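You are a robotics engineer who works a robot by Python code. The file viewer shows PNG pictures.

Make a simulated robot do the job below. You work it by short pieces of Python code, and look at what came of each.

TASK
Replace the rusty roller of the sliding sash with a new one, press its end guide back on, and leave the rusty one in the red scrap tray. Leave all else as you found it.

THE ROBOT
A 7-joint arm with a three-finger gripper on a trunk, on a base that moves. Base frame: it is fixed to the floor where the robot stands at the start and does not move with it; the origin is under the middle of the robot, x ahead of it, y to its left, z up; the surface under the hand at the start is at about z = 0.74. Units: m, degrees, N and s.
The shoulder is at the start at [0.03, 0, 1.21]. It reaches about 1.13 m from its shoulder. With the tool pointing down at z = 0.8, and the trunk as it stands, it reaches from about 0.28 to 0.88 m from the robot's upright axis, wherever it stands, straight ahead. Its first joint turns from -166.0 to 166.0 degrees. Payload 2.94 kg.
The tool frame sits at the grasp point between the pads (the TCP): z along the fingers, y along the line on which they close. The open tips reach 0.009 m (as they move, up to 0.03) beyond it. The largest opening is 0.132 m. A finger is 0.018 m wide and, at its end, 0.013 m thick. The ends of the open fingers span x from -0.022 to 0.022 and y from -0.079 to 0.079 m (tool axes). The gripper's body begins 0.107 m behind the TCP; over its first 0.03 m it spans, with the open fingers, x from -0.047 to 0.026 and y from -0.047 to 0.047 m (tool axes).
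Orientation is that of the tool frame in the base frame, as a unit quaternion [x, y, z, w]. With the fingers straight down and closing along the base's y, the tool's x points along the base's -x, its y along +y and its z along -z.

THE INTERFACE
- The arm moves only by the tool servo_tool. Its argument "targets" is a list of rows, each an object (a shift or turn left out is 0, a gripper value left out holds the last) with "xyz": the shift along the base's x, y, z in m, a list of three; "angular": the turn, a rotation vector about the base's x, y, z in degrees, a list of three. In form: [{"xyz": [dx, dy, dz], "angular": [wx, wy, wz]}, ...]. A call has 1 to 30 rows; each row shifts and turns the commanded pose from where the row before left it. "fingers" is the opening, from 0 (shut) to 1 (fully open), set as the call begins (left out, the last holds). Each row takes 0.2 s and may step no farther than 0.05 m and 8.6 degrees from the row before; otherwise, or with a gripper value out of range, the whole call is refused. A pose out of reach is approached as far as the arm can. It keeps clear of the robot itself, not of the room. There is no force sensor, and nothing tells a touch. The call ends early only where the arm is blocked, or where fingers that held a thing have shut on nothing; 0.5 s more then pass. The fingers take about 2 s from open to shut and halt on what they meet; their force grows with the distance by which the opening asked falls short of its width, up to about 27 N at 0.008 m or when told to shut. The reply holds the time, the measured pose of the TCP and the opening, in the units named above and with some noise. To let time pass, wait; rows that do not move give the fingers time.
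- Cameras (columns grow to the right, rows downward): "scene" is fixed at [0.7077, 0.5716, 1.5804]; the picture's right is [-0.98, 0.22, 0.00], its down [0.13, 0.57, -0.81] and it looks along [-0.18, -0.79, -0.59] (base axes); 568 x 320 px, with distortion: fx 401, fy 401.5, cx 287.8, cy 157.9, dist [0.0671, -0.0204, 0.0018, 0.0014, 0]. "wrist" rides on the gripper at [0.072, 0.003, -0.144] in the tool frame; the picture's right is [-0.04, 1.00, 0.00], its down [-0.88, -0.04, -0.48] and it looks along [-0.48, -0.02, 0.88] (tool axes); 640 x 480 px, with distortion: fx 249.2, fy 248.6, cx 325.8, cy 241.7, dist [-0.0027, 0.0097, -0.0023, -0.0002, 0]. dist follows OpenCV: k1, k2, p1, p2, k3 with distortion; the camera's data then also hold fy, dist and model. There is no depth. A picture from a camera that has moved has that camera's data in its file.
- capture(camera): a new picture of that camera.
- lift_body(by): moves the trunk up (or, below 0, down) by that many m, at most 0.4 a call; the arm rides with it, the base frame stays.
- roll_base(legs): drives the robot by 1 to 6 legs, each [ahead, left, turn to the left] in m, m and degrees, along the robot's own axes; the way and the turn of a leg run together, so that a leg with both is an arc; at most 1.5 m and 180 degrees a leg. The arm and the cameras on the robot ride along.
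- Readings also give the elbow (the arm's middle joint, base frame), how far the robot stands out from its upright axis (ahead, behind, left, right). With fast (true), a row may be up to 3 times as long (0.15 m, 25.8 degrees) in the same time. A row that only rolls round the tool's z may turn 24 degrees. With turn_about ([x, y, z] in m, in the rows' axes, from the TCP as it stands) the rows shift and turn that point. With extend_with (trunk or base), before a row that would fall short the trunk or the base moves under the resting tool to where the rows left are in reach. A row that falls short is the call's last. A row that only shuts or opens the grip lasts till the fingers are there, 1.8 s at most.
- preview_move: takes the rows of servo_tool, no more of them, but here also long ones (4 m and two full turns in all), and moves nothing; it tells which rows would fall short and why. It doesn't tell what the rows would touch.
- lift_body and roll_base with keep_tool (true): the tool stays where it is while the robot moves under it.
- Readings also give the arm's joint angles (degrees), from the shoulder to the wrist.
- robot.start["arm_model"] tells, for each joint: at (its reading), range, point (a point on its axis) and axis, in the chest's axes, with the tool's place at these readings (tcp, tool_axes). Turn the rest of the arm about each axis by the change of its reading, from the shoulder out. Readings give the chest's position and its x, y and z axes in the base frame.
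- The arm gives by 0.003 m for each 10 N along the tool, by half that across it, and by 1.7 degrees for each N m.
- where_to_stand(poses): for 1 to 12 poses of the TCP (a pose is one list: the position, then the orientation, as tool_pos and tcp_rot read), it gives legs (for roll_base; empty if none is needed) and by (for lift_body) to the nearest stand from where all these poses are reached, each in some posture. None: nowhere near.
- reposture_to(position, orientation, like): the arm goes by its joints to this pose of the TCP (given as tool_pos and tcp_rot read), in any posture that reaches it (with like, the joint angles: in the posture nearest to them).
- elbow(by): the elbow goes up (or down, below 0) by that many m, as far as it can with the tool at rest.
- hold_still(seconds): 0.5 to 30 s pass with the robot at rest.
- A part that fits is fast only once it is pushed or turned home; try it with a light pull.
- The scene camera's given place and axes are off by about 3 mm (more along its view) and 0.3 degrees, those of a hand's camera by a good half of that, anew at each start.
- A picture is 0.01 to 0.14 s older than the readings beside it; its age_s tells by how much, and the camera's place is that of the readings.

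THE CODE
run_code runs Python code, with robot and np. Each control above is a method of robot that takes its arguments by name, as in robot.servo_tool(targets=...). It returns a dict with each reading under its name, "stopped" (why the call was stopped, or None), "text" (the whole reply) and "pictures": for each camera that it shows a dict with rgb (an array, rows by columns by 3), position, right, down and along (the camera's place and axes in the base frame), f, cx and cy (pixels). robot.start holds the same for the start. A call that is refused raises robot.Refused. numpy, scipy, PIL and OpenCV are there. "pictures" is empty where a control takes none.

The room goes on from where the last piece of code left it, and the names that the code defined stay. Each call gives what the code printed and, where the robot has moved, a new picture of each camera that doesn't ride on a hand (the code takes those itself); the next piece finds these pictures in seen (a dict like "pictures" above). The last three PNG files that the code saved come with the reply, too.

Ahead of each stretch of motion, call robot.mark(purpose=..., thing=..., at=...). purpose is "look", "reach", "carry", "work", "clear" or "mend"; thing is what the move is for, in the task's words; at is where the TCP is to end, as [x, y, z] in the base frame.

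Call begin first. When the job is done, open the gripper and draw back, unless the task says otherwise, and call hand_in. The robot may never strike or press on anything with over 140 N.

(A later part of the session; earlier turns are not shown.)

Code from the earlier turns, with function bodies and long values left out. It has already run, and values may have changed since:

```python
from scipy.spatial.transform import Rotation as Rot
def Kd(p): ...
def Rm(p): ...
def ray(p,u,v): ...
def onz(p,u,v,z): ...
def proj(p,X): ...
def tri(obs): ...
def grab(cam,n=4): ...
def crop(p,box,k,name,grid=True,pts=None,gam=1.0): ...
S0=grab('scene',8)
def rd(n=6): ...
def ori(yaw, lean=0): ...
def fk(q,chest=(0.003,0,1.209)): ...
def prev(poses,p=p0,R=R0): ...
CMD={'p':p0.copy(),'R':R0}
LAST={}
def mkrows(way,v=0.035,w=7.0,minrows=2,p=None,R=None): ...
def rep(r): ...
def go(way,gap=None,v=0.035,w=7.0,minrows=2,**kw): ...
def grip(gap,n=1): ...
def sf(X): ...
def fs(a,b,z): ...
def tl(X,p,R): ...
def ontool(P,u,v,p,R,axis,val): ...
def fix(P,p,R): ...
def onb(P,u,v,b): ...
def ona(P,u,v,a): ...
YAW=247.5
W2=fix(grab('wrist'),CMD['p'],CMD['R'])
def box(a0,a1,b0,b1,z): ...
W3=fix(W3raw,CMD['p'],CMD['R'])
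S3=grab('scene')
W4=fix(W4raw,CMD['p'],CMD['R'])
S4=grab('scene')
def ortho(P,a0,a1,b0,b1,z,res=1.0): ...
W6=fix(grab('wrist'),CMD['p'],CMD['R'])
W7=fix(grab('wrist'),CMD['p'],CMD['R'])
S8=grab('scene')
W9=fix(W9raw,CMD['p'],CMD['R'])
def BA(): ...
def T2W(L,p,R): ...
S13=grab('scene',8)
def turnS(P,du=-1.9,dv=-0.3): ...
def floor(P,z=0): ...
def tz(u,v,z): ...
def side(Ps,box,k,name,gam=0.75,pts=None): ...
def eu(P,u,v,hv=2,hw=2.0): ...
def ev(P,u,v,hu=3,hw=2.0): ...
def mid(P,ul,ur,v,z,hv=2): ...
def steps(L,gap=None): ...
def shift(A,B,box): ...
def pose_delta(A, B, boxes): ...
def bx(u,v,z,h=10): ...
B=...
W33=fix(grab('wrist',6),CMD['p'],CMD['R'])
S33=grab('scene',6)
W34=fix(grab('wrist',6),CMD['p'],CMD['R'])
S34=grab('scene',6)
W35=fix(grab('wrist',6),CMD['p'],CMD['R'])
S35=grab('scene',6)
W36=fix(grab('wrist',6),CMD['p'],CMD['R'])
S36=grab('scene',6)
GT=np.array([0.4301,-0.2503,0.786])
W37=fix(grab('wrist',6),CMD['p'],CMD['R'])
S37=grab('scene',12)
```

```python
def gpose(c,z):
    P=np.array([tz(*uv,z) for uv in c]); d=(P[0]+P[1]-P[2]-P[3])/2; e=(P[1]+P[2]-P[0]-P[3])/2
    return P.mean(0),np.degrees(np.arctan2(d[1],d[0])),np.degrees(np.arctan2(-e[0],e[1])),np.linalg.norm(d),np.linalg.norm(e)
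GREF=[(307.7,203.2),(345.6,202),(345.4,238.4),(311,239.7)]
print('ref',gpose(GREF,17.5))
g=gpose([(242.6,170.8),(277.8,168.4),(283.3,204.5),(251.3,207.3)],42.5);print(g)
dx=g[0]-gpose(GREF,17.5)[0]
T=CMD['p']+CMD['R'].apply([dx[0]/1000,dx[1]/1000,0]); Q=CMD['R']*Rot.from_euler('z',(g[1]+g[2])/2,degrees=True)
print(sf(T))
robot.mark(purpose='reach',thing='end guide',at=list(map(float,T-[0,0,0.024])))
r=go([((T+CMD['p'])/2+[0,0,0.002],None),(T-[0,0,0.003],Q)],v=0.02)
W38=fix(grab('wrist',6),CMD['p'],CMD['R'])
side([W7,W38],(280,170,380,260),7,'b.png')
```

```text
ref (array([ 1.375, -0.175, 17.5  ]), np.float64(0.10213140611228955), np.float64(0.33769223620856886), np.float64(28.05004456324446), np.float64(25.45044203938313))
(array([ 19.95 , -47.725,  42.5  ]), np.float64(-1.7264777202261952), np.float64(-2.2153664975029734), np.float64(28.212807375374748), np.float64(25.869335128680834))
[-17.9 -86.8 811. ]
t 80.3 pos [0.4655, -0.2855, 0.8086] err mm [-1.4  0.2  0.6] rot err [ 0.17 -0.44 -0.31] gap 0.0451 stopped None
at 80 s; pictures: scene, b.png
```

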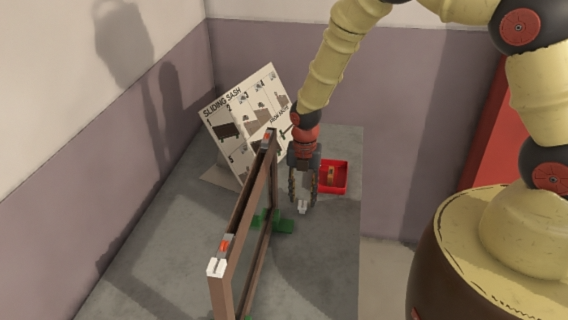

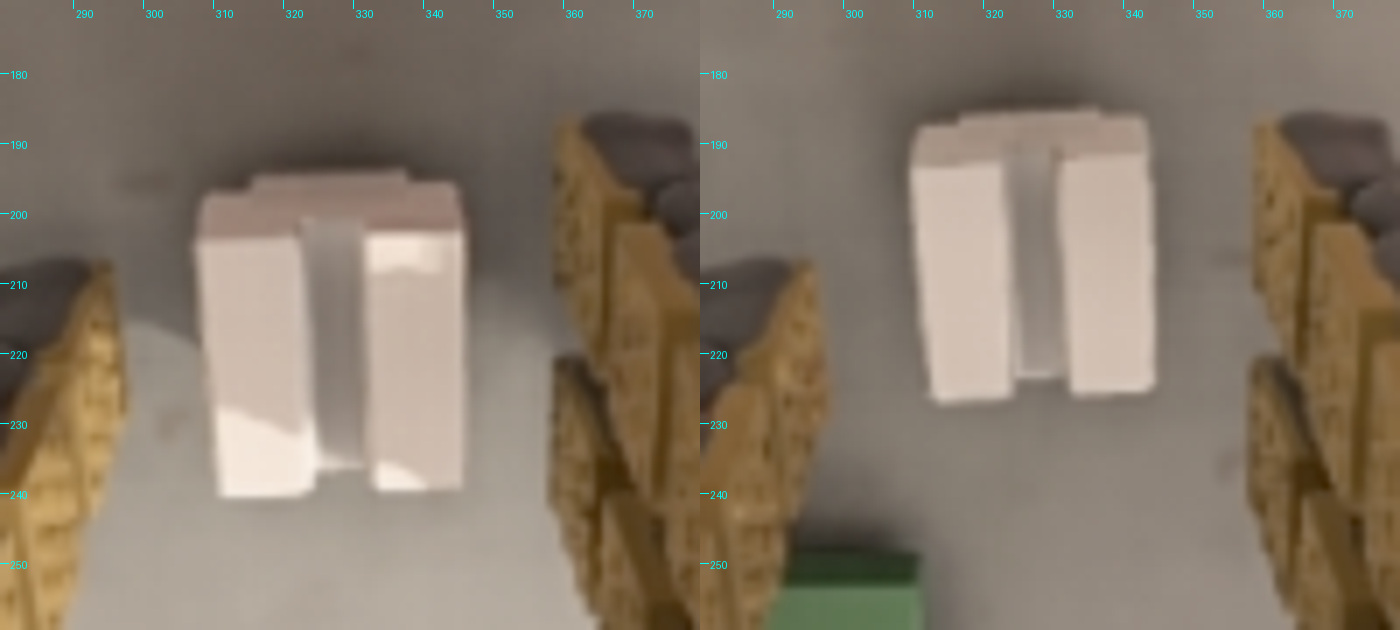

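```python
g=gpose([(309.6,193.4),(343.7,191.6),(344.6,225.3),(313,227.1)],40);print(g)
dx=g[0]-gpose(GREF,17.5)[0]
T=CMD['p']+CMD['R'].apply([dx[0]/1000,dx[1]/1000,0]);T[2]=0.7868; Q=CMD['R']*Rot.from_euler('z',(g[1]+g[2])/2-0.2,degrees=True)
r=go([(T,Q)],v=0.01)
W39=fix(grab('wrist',4),CMD['p'],CMD['R'])
s_=shift(W7,W39,(300,188,354,246));print(s_)
if abs(s_).max()<4:
    r=grip(0.012)
W40=fix(grab('wrist',6),CMD['p'],CMD['R'])
side([W6,W39,W40],(295,180,365,255),7,'b.png')
```

```text
(array([ 1.375,  0.25 , 40.   ]), np.float64(-1.2210395451636256), np.float64(-0.7772206508781916), np.float64(28.15639359008891), np.float64(25.80237392179254))
t 81.7 pos [0.4658, -0.2857, 0.7865] err mm [-0.7 -0.1 -0.3] rot err [-0.16  0.03  0.05] gap 0.0451 stopped None
[ 0.47 -1.89]
t 82.7 pos [0.4641, -0.287, 0.788] err mm [-2.4 -1.4  1.2] rot err [0.   0.   0.05] gap 0.026 stopped None
at 83 s; pictures: scene, b.png
```

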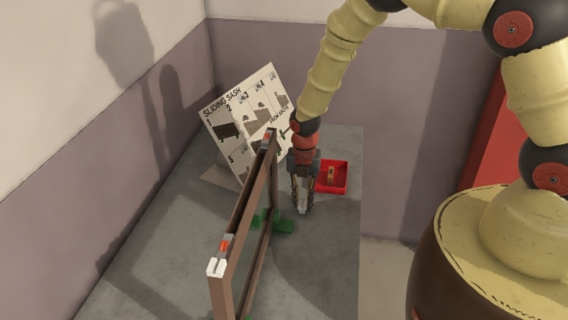

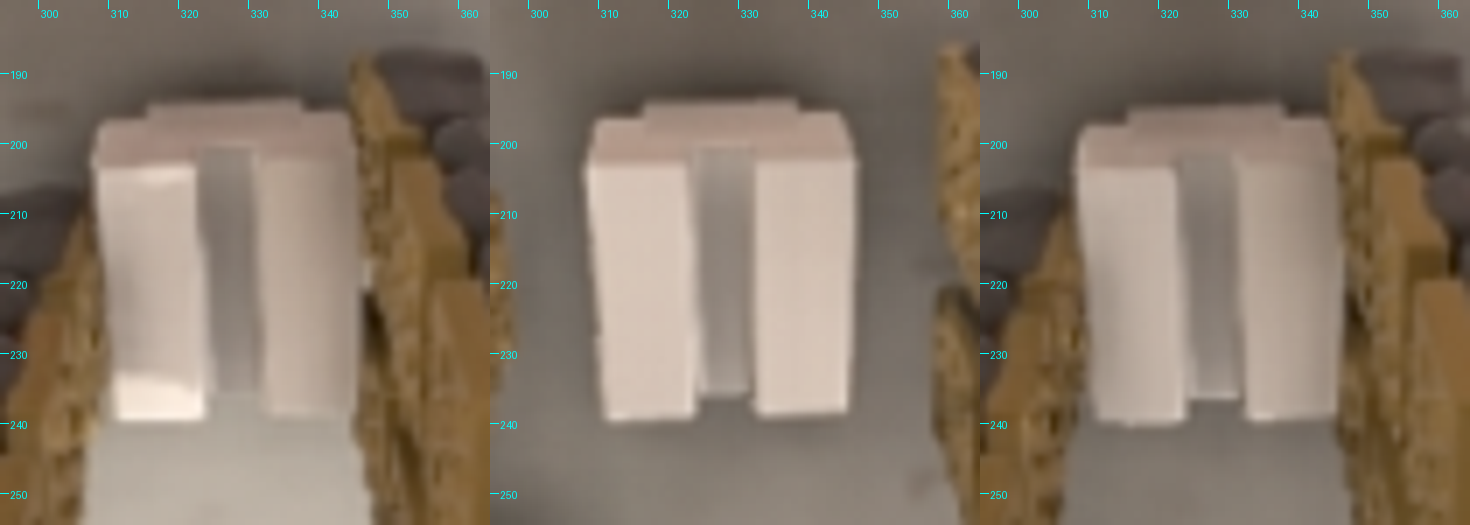

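```python
GH=fs(0.8,-2.0,1086)
robot.mark(purpose='carry',thing='end guide',at=list(map(float,GH)))
r=go([(fs(-18,-92,840),None),(fs(-16,-90,1030),ori(YAW)),(fs(-8,-48,1100),None),(GH,None)],v=0.035)
W41=fix(grab('wrist',8),CMD['p'],CMD['R']);S41=grab('scene',8)
side([W4,W41],(280,135,380,310),7,'a.png');side([S4,S41],(250,105,290,155),16,'c.png')
```

```text
t 86.0 pos [0.5526, -0.3028, 1.0855] err mm [ 0.1 -2.3 -0.5] rot err [-0.13 -0.22 -0.09] gap 0.026 stopped None
at 86 s; pictures: scene, a.png, c.png
```

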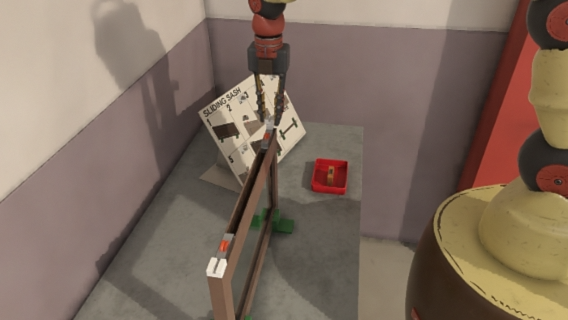

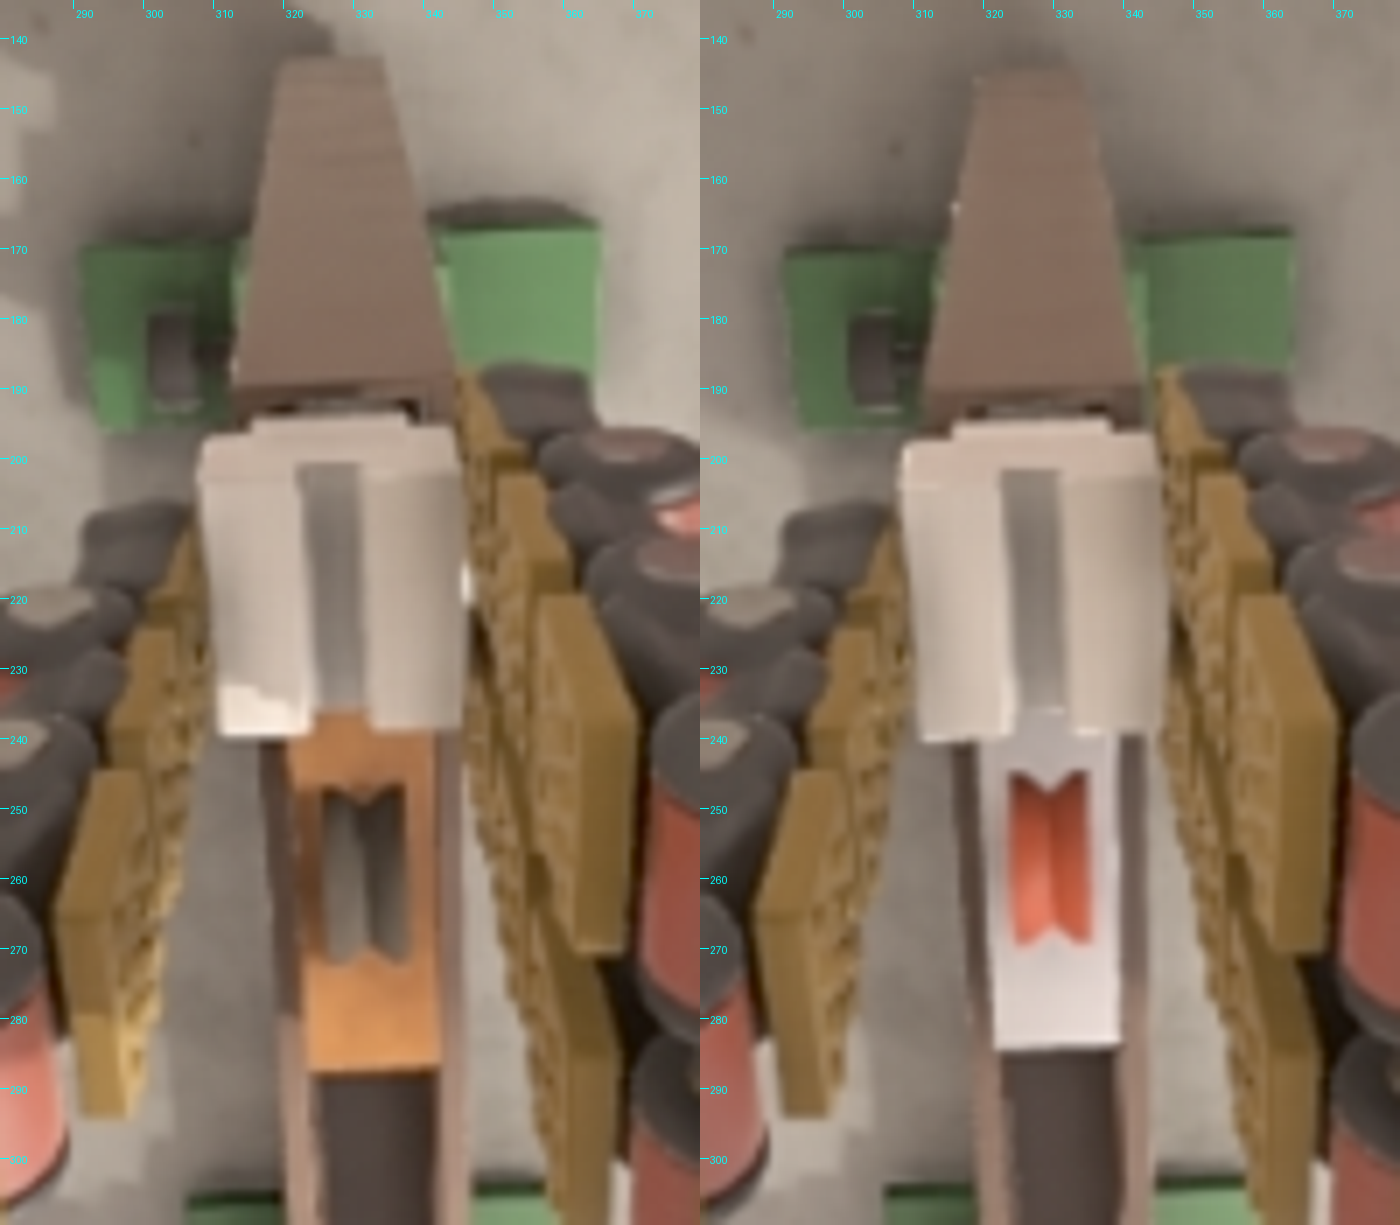

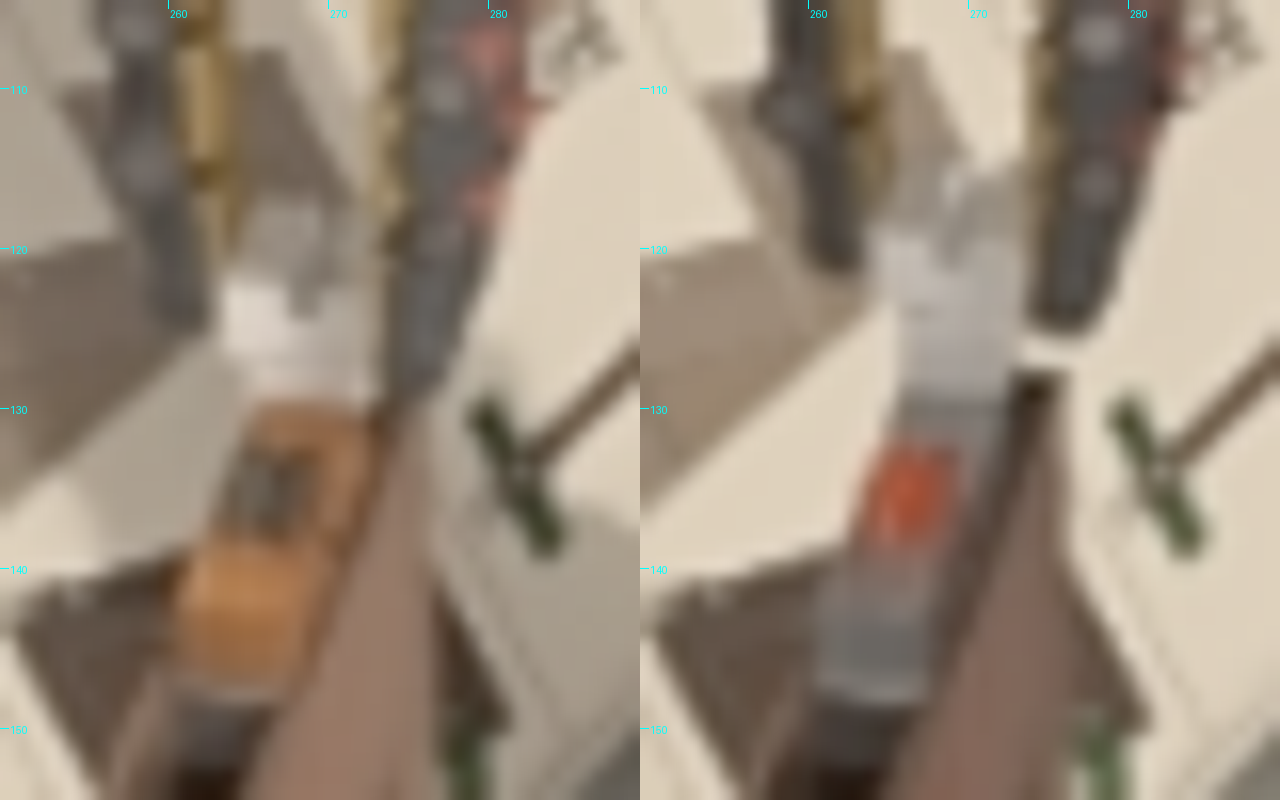

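```python
def gm(P,z,v0):
    v=ev(P,327,v0,6,1.3); print('rail end',v,tz(327,v,z),'sides',mid(P,311.7,342.5,v-3,z+8,1))
gm(W4,46,189);gm(W41,55.2,189.3)
for P,n in ((W3,'W3'),(W4,'W4'),(W41,'W41')):
    v=ev(P,311.5,196.8,1,1.2);v2=ev(P,341,196,1,1.2);v3=ev(P,327,194,5,1.2);v4=ev(P,316,239.8,3,1.5);print(n,'cap',v,v2,tz(326.3,(v+v2)/2,30.5),'plug',v3,tz(327,v3,46.5),'inner',v4,tz(316,v4,17.5))
print('plug',mid(W41,315.5,338.2,195.5,44,0),mid(W4,315.5,338.2,195,44,0))
print('roller',mid(W41,320,339.3,250,45,3),mid(W41,321,339.6,278,45,3),'chan',mid(W41,323,339,295,55,4),mid(W41,326,340,345,55,8))
print('ref',mid(W3,317.8,340,250,20,3),mid(W3,320.3,340.4,290,20,3),'chan',mid(W3,323,340,308,30.5,4),mid(W3,325,341,345,30.5,8))
for P,v,z in ((W3,298.8,20.5),(W4,287.2,36),(W41,284,45.2)): v=ev(P,331,v);print(v,tz(331,v,z))
crop(W41,(300,178,355,212),20,'a.png',gam=0.7)
```

```text
rail end 189.1 [16.3  0.3 46. ] sides {'u': (312.35, 344.45), 'x': 16.4, 'y': 1.5, 'w': 25.8}
rail end 189.75 [13.1  0.2 55.2] sides {'u': (311.75, 343.5), 'x': 13.2, 'y': 0.8, 'w': 26.8}
W3 cap 196.75 195.55 [15.7 -0.3 30.5] plug 195.15 [11.3  0.1 46.5] inner 239.7 [-12.8  -9.1  17.5]
W4 cap 196.65 195.4 [15.8 -0.3 30.5] plug 194.1 [12.2  0.1 46.5] inner 239.65 [-12.7  -9.1  17.5]
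W41 cap 197.45 196.25 [15.2 -0.3 30.5] plug 194.65 [11.7  0.1 46.5] inner 240.5 [-13.5  -9.2  17.5]
plug {'u': (315.7, 338.0), 'x': 11.8, 'y': 0.0, 'w': 17.4} {'u': (315.4, 337.7), 'x': 12.2, 'y': -0.25, 'w': 17.3}
roller {'u': (319.55, 339.15), 'x': -38.0, 'y': 0.1, 'w': 17.2} {'u': (321.4, 339.4), 'x': -68.5, 'y': 0.0, 'w': 16.8} chan {'u': (322.75, 340.15), 'x': -97.7, 'y': 0.25, 'w': 17.9} {'u': (326.1, 341.3), 'x': -173.6, 'y': 0.4, 'w': 17.8}
ref {'u': (318.05, 339.55), 'x': -23.5, 'y': -0.1, 'w': 16.4} {'u': (320.55, 340.4), 'x': -62.3, 'y': -0.15, 'w': 16.5} chan {'u': (322.45, 341.4), 'x': -92.4, 'y': 0.35, 'w': 17.7} {'u': (324.65, 342.2), 'x': -143.3, 'y': 0.3, 'w': 18.0}
298.7 [-72.3  -0.   20.5]
287.45 [-72.5   0.2  36. ]
284.0 [-75.8   0.3  45.2]
at 86 s; pictures: a.png
```

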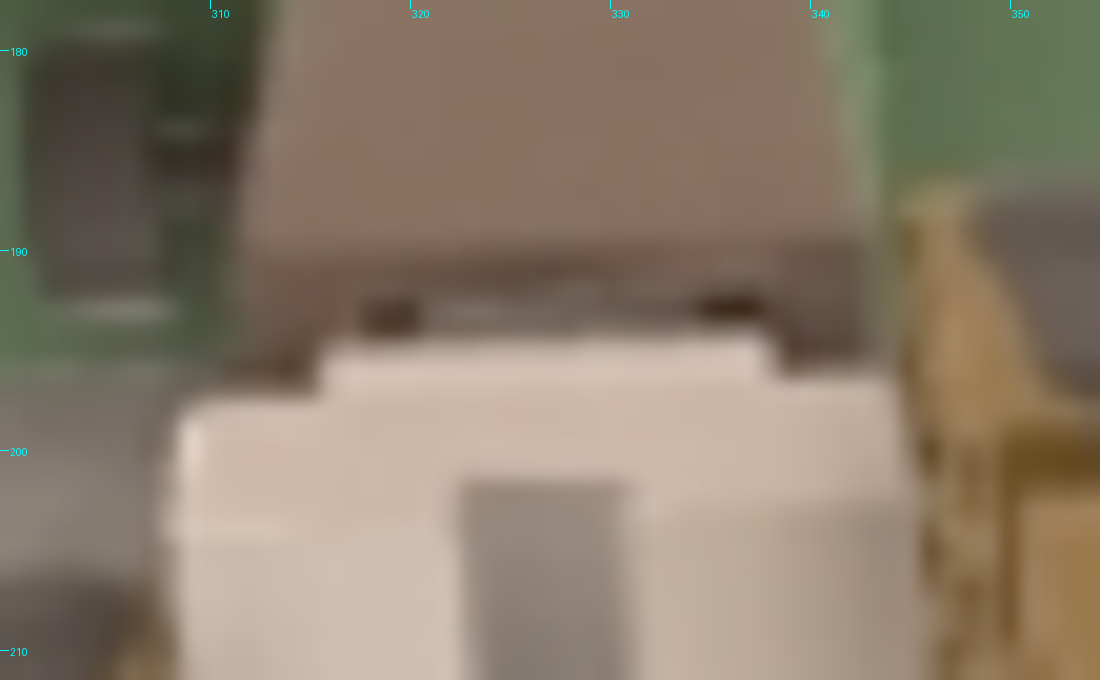

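```python
robot.mark(purpose='carry',thing='end guide',at=list(map(float,CMD['p']+CMD['R'].apply([-0.0022,0.0002,0.0065]))))
r=steps([(-1.4,0.2,3.5),(-0.8,0,3)])
W42=fix(grab('wrist',8),CMD['p'],CMD['R']);S42=grab('scene',8)
z=30.5+r['tool_pos'][2]*1000-1060.8; print(z); z=(z+48.7)/2
gm(W42,z,189.3)
print('roller',mid(W42,319.5,339.3,250,z-10,3),mid(W42,321,339.6,278,z-10,3))
v=ev(W42,331,286.5);print(v,tz(331,v,z-10))
side([W4,W42],(295,175,365,300),9,'a.png')
```

```text
t 86.6 pos [0.5535, -0.3011, 1.0796] err mm [ 0.4 -2.7  0.1] rot err [-0.13 -0.22 -0.09] gap 0.026 stopped None
49.299999999999955
rail end 188.7 [15.7  0.3 49. ] sides {'u': (311.65, 343.55), 'x': 15.8, 'y': 0.8, 'w': 26.0}
roller {'u': (319.5, 339.75), 'x': -34.5, 'y': 0.4, 'w': 17.2} {'u': (321.3, 339.95), 'x': -64.1, 'y': 0.25, 'w': 16.9}
285.7 [-72.9   0.3  39. ]
at 87 s; pictures: scene, a.png
```

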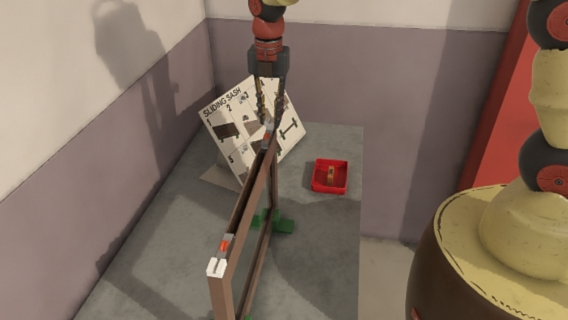

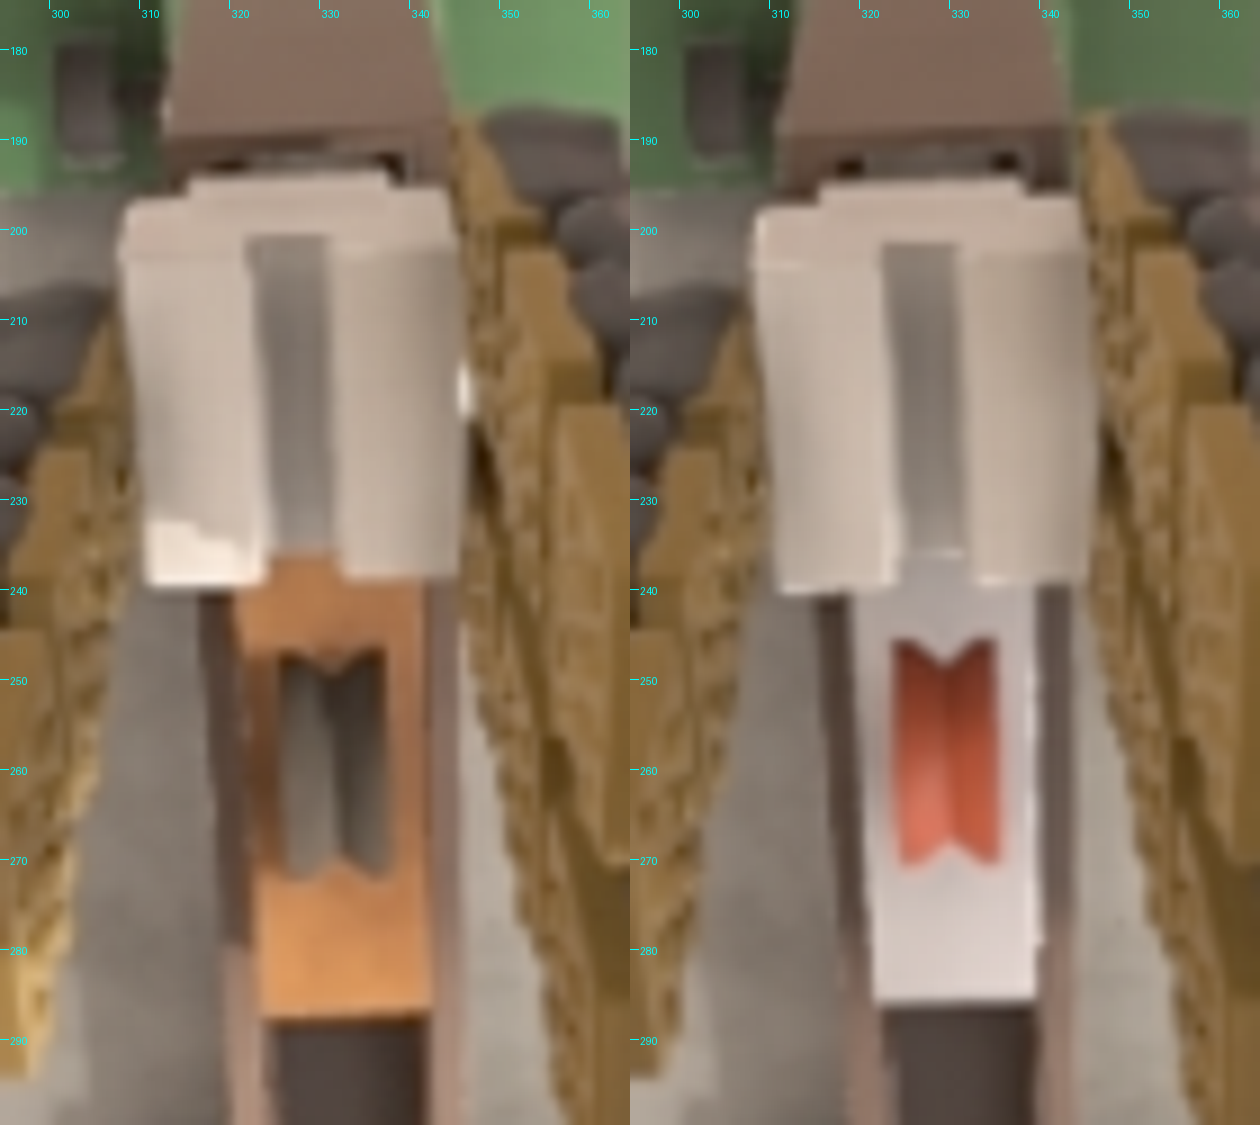

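```python
robot.mark(purpose='work',thing='end guide',at=[0.5526,-0.3005,1.061])
r=steps([(0.45,0.4,1),(0,0,2),(0,0,2.5),(0,0,2.5)])
W43=fix(grab('wrist',4),CMD['p'],CMD['R'])
g=shift(W42,W43,(312,198,342,236));print(g)
if r['tool_pos'][2]-CMD['p'][2]<0.0025:
    r=steps([(0,0,2.5),(0,0,3),(0,0,3),(0,0,2.2)])
W44=fix(grab('wrist',8),CMD['p'],CMD['R']);S44=grab('scene',8)
side([W3,W43,W44],(295,175,365,305),7,'a.png');side([S3,S44],(250,105,290,155),16,'c.png')
```

```text
t 87.7 pos [0.5534, -0.2987, 1.071] err mm [ 0.8 -0.  -0.5] rot err [-0.06 -0.32  0.07] gap 0.026 stopped None
[0.03 0.14]
t 88.8 pos [0.5527, -0.3015, 1.0611] err mm [ 0.1 -2.8  0.3] rot err [0.   0.   0.07] gap 0.026 stopped None
at 89 s; pictures: scene, a.png, c.png
```

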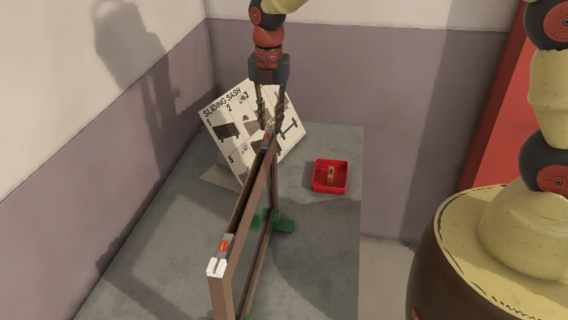

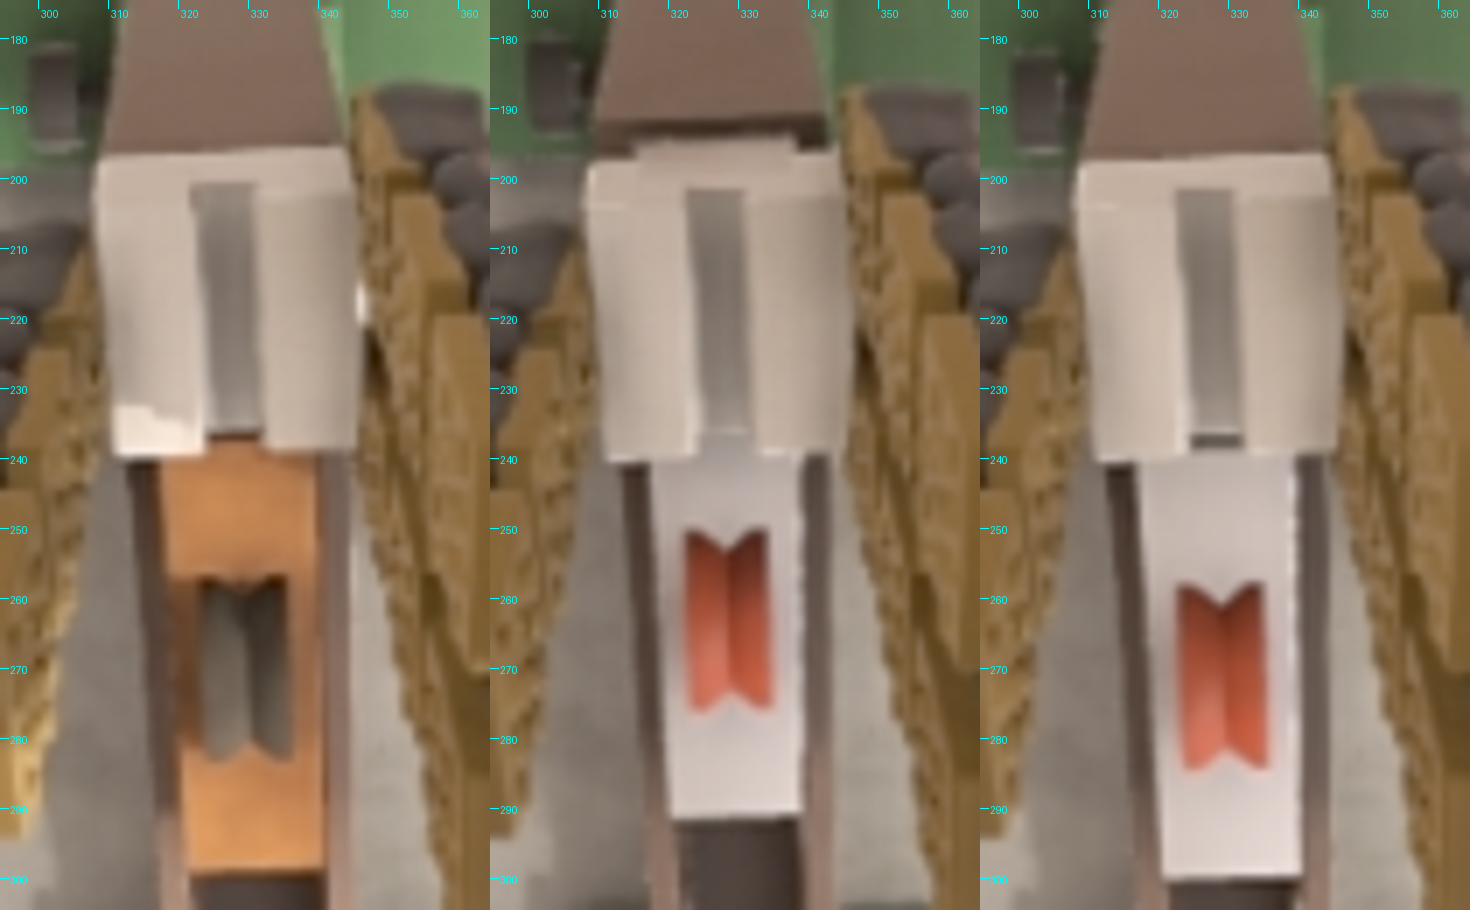

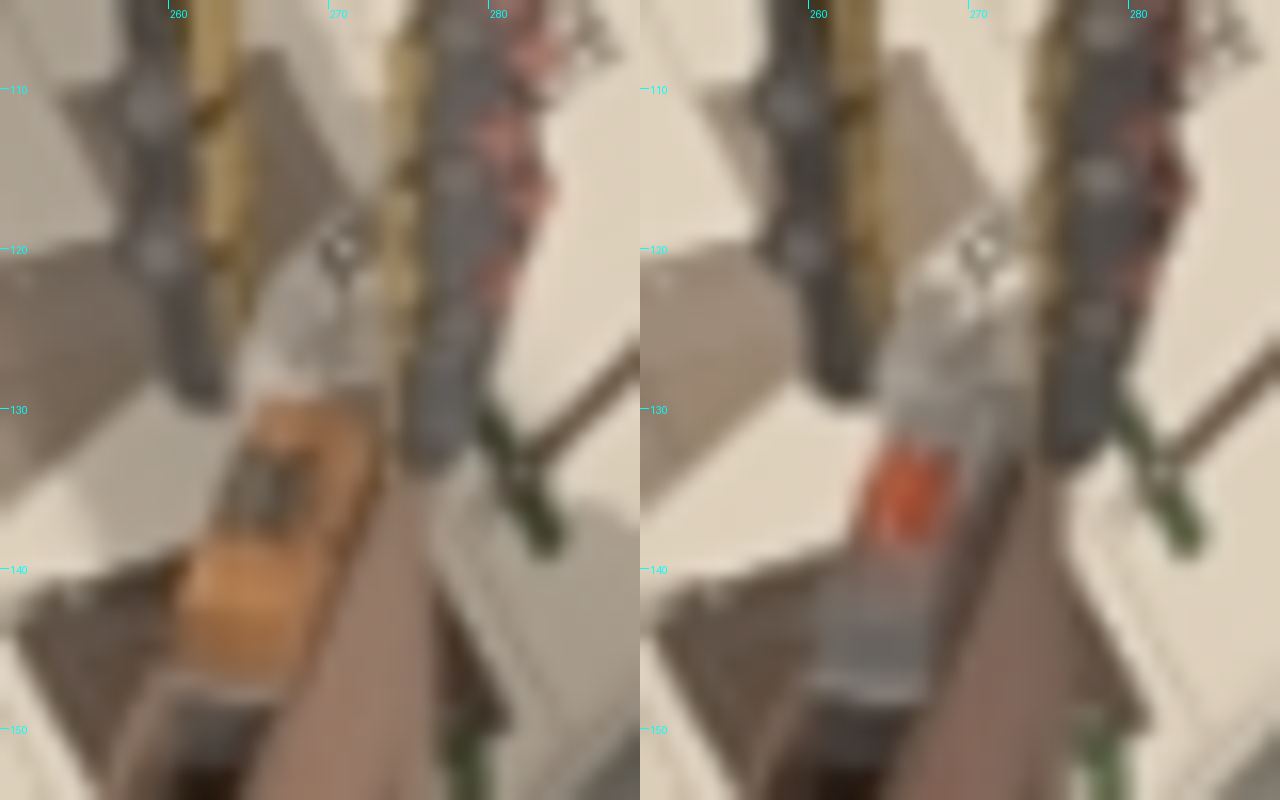

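```python
B2=[bx(360,172,310,7),bx(293,175,310,7),bx(326,146,310,10),bx(330,296,20,10),bx(330,262,17,9)]
z44=CMD['p'][2]
r=steps([(0,0,3),(0,0,3),(0,0,2.5),(0,0,1.5),(0,0,0),(0,0,0)])
W45=fix(grab('wrist',8),CMD['p'],CMD['R']);S45=grab('scene',8)
HB2=(245,44,293,84)
s1=shift(S44,S45,HB2);s2=shift(W44,W45,(316,250,344,306))
print('scale',shift(S41,S42,(245,34,293,74)),'press',s1,'roller in wrist',s2,'in grip',shift(W44,W45,(312,198,342,234)))
sunk=max(0,s1[1]/0.43);print('sunk',sunk)
up=10-sunk+2.6
r=steps([(0,0,-3.5),(0,0,-3.5),(0,0,-(up-8.2)),(0,0,-1.2),(0,0,0)])
W46=fix(grab('wrist',8),CMD['p'],CMD['R']);S46=grab('scene',8)
print('pull',shift(S45,S46,HB2),'roller in wrist',shift(W45,W46,(316,250,344,306)),'in grip',shift(W45,W46,(312,198,342,234)))
side([W44,W45,W46],(295,175,365,305),7,'a.png')
```

```text
t 90.1 pos [0.5526, -0.3015, 1.061] err mm [ 0.  -2.8 10.2] rot err [-0.1  -0.06  0.07] gap 0.026 stopped None
scale [0.06 2.53] press [0.08 0.01] roller in wrist [0.   0.16] in grip [-0.04  0.01]
sunk 0.023255813953488372
t 91.2 pos [0.5526, -0.3016, 1.061] err mm [ 0.  -2.9 -2.4] rot err [-0.1  -0.06  0.07] gap 0.026 stopped None
pull [ 0.   -0.05] roller in wrist [-0.01 -0.02] in grip [0.05 0.04]
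at 91 s; pictures: scene, a.png
```

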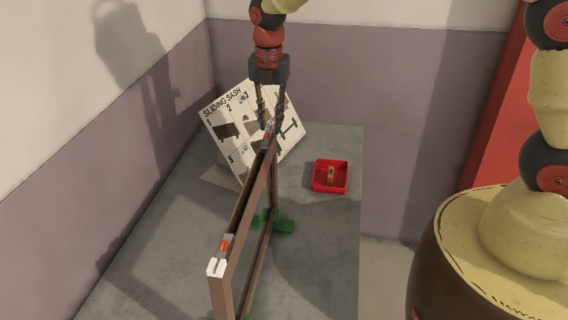

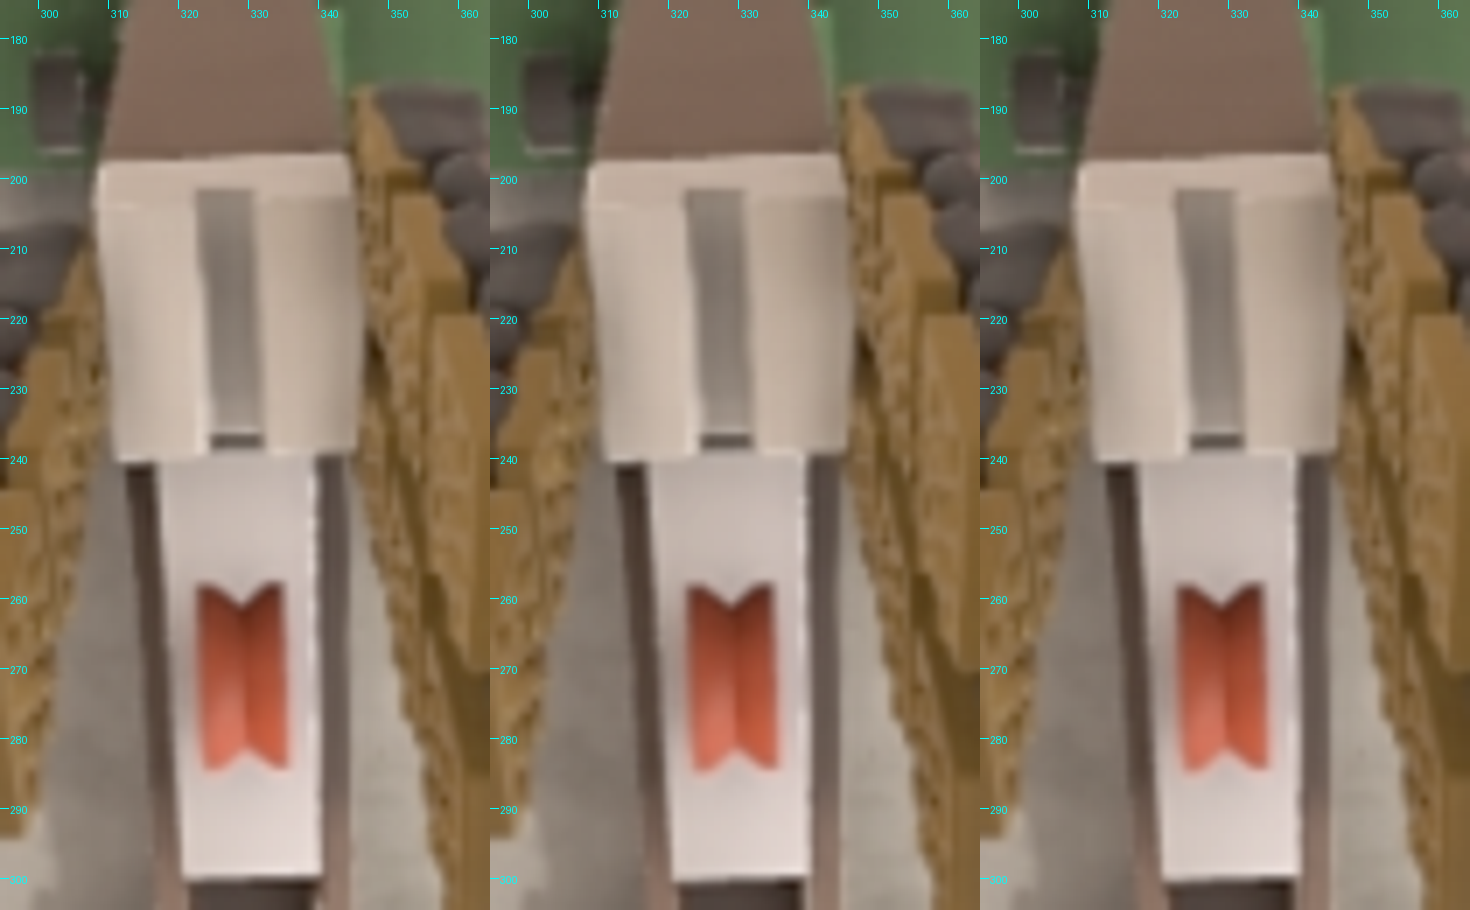

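```python
robot.mark(purpose='clear',thing='end guide',at=list(map(float,CMD['p'])))
r=grip(0.055)
W47=fix(grab('wrist',8),CMD['p'],CMD['R']);S47=grab('scene',8)
print('spring',shift(S46,S47,HB2),'roller',shift(W46,W47,(320,250,339,306)),'guide',shift(W46,W47,(313,190,340,244)))
side([W2,W47],(290,165,365,305),8,'a.png')
```

```text
t 92.4 pos [0.5522, -0.3001, 1.064] err mm [-0.4 -1.4  0.6] rot err [0.   0.   0.07] gap 0.0551 stopped None
spring [-0.06 -0.5 ] roller [-0.7  -0.92] guide [-1.1  -0.34]
at 92 s; pictures: scene, a.png
```

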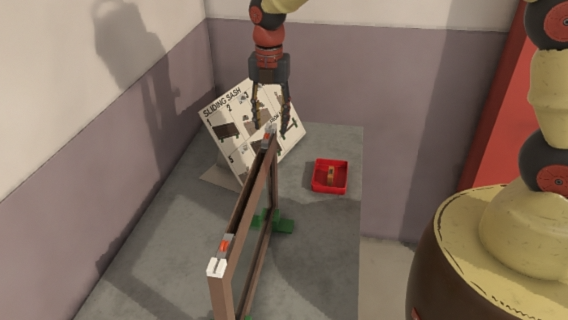

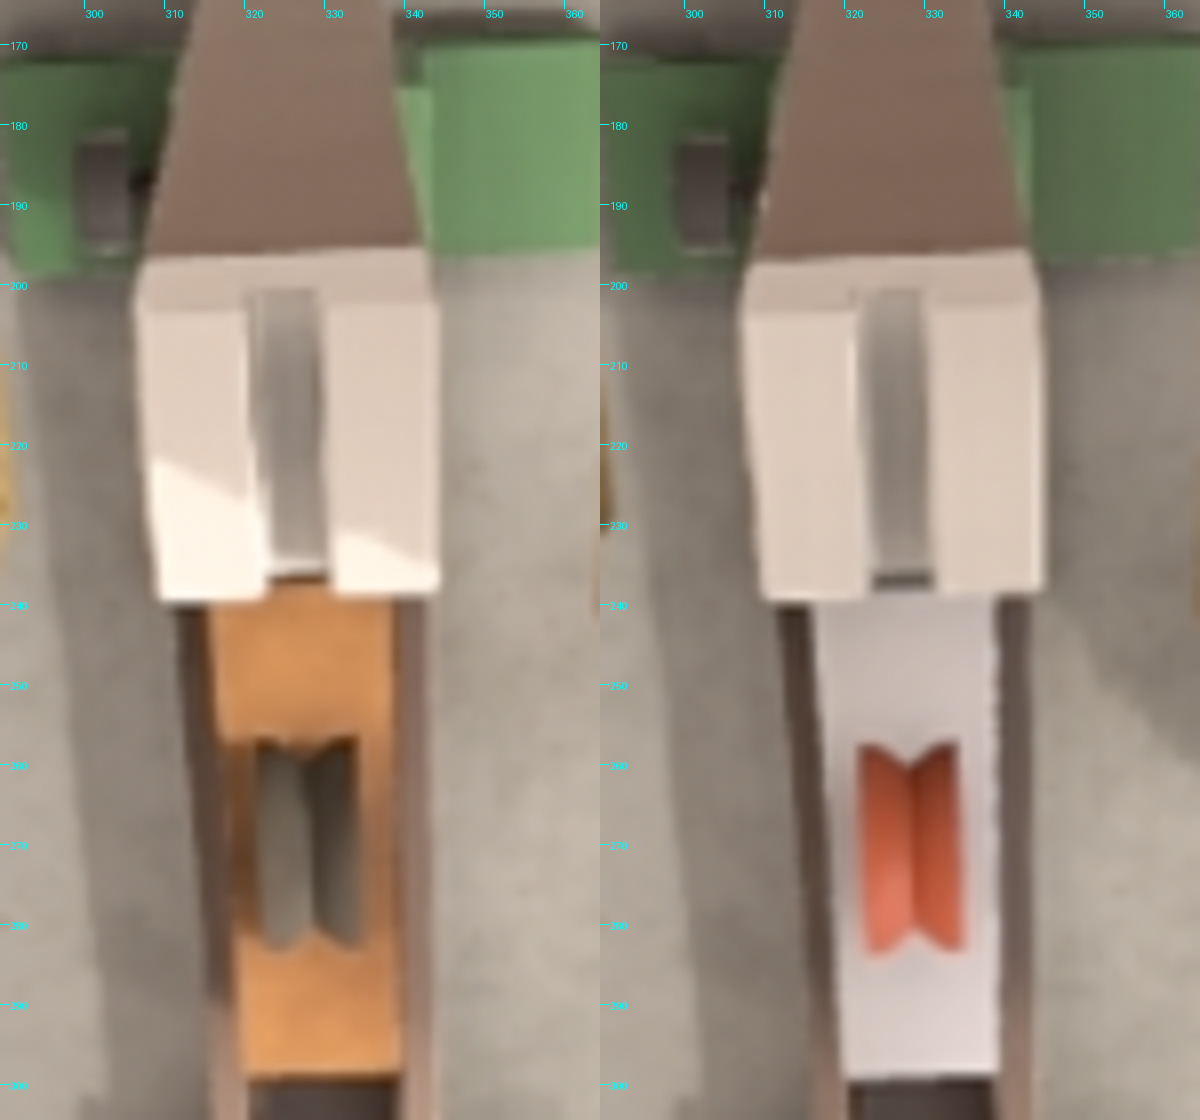

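```python
T=fs(-20,-90,1210)
robot.mark(purpose='clear',thing='end guide',at=list(map(float,T)))
r=go([(CMD['p']+[0,0,0.05],None),(T,None)],gap=0.132,v=0.03)
W48=fix(grab('wrist',6),CMD['p'],CMD['R']);S48=grab('scene',8)
crop(W48,(0,0,640,480),2,'a.png',grid=False,gam=0.85);side([S0,S48],(185,55,365,300),4,'b.png');side([S0,S48],(250,112,290,157),16,'c.png')
```

```text
t 94.7 pos [0.4616, -0.2857, 1.2093] err mm [-1.5  0.8 -0.7] rot err [-0.16 -0.38 -0.09] gap 0.1317 stopped None
at 95 s; pictures: scene, a.png, b.png, c.png
```

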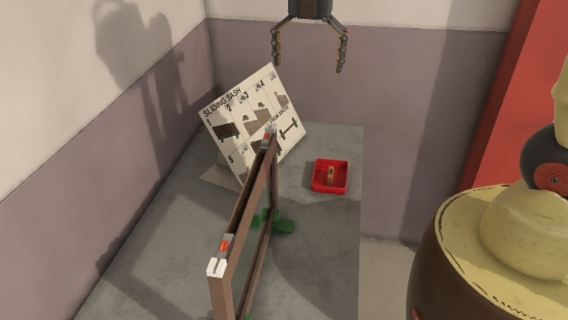

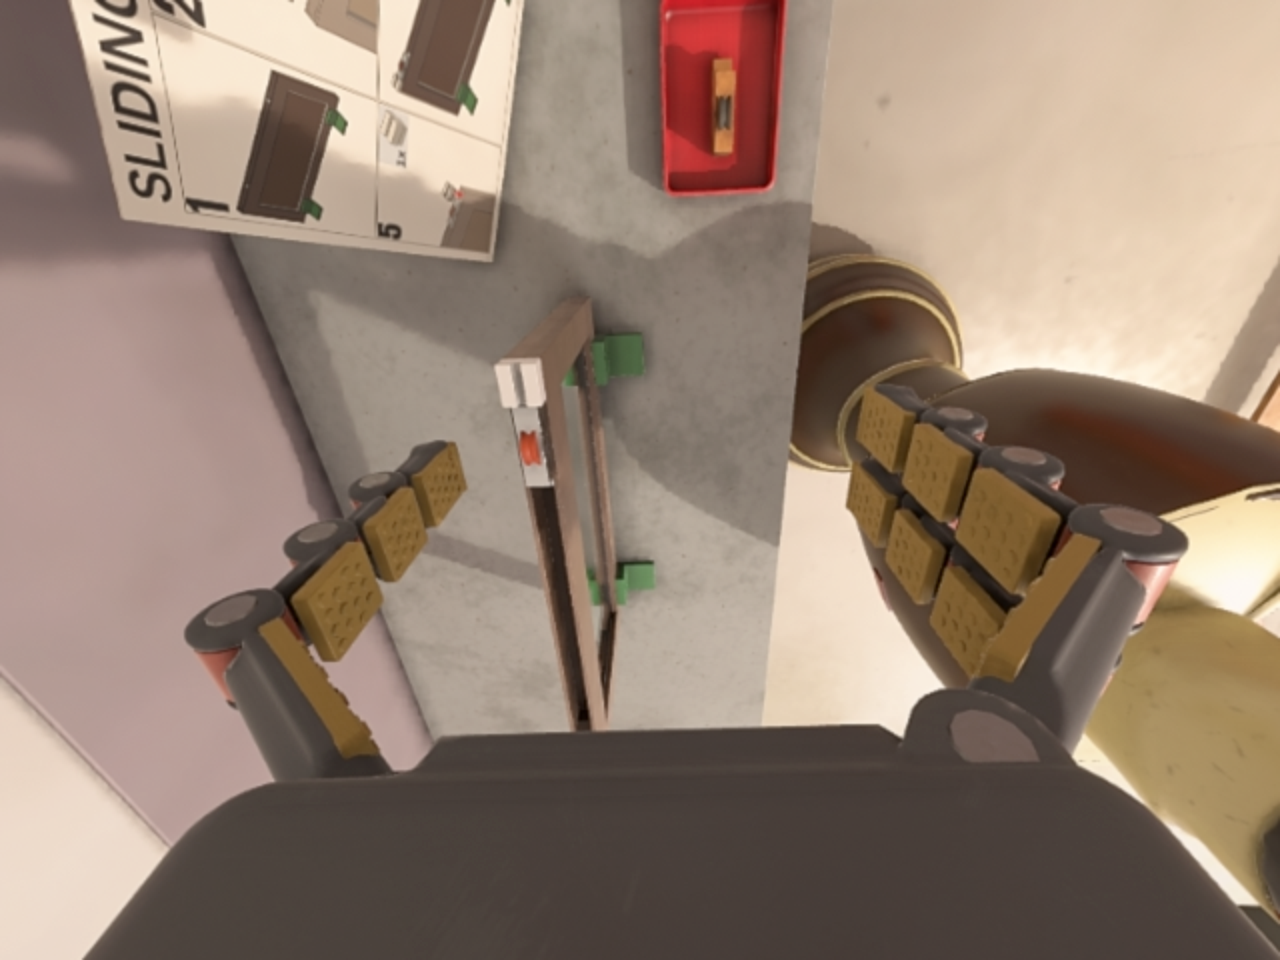

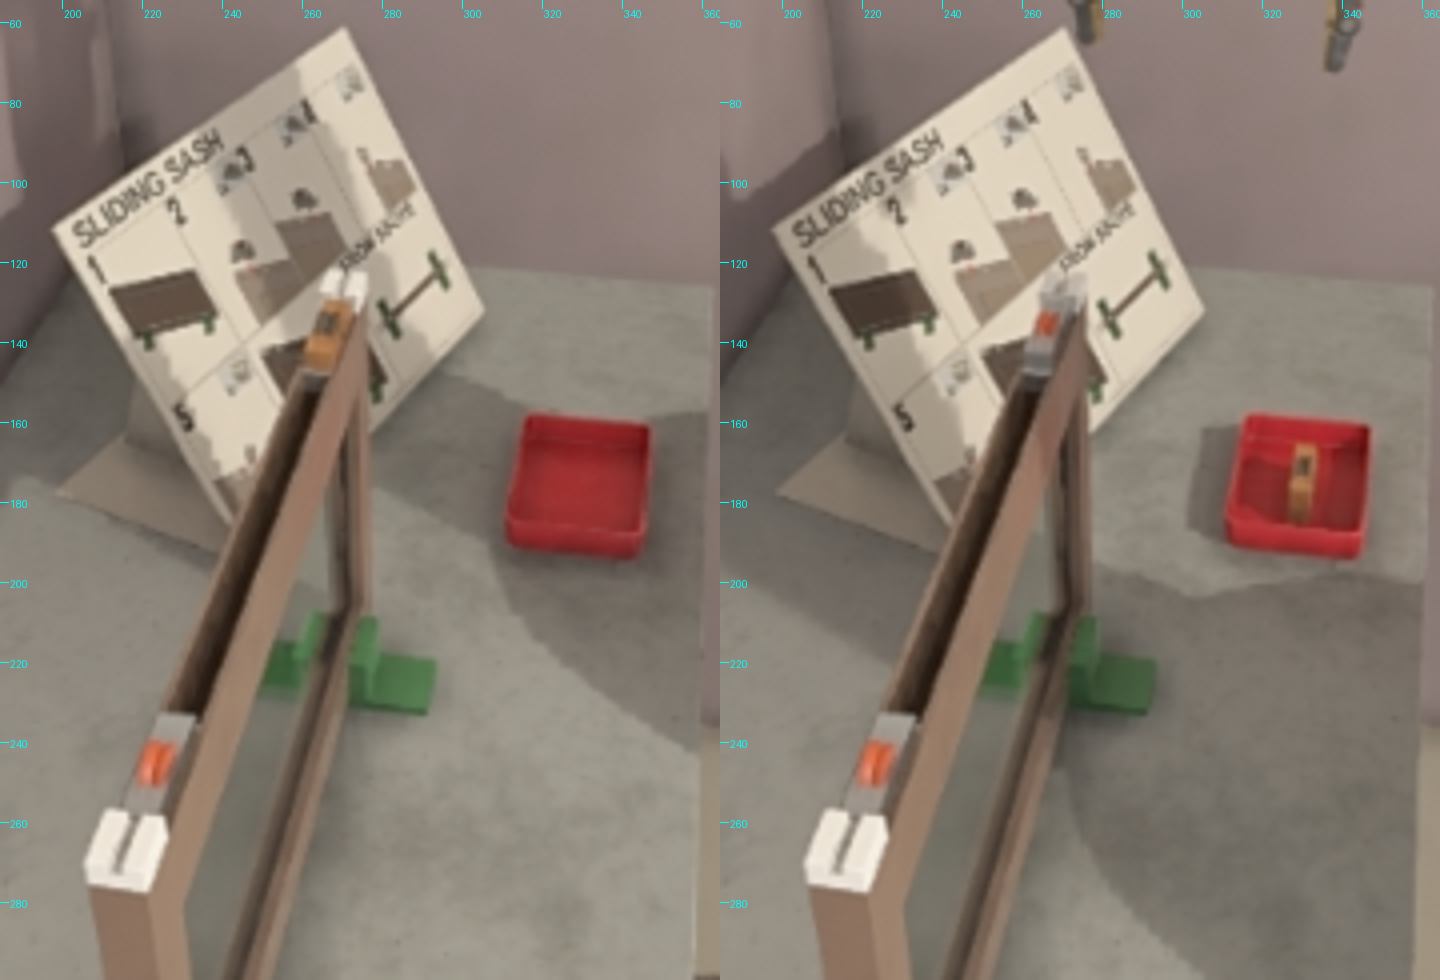

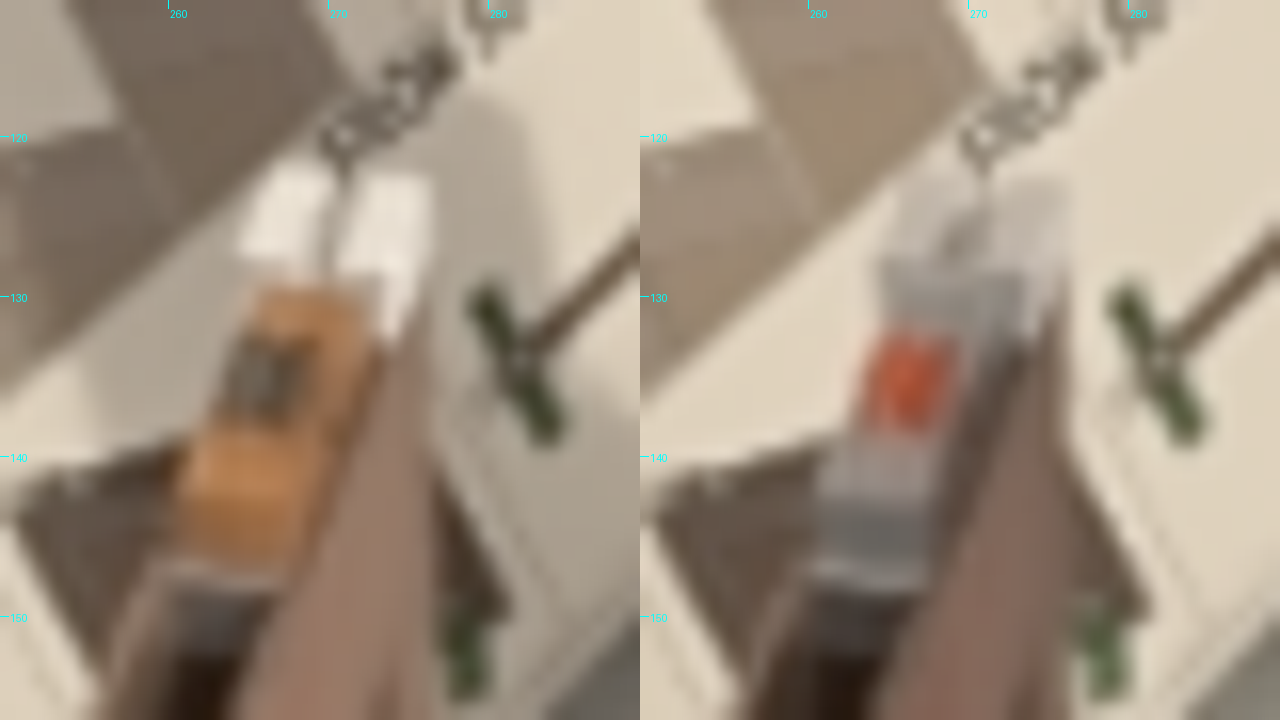

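Request:
hand_in()

```text
Handed in.
```

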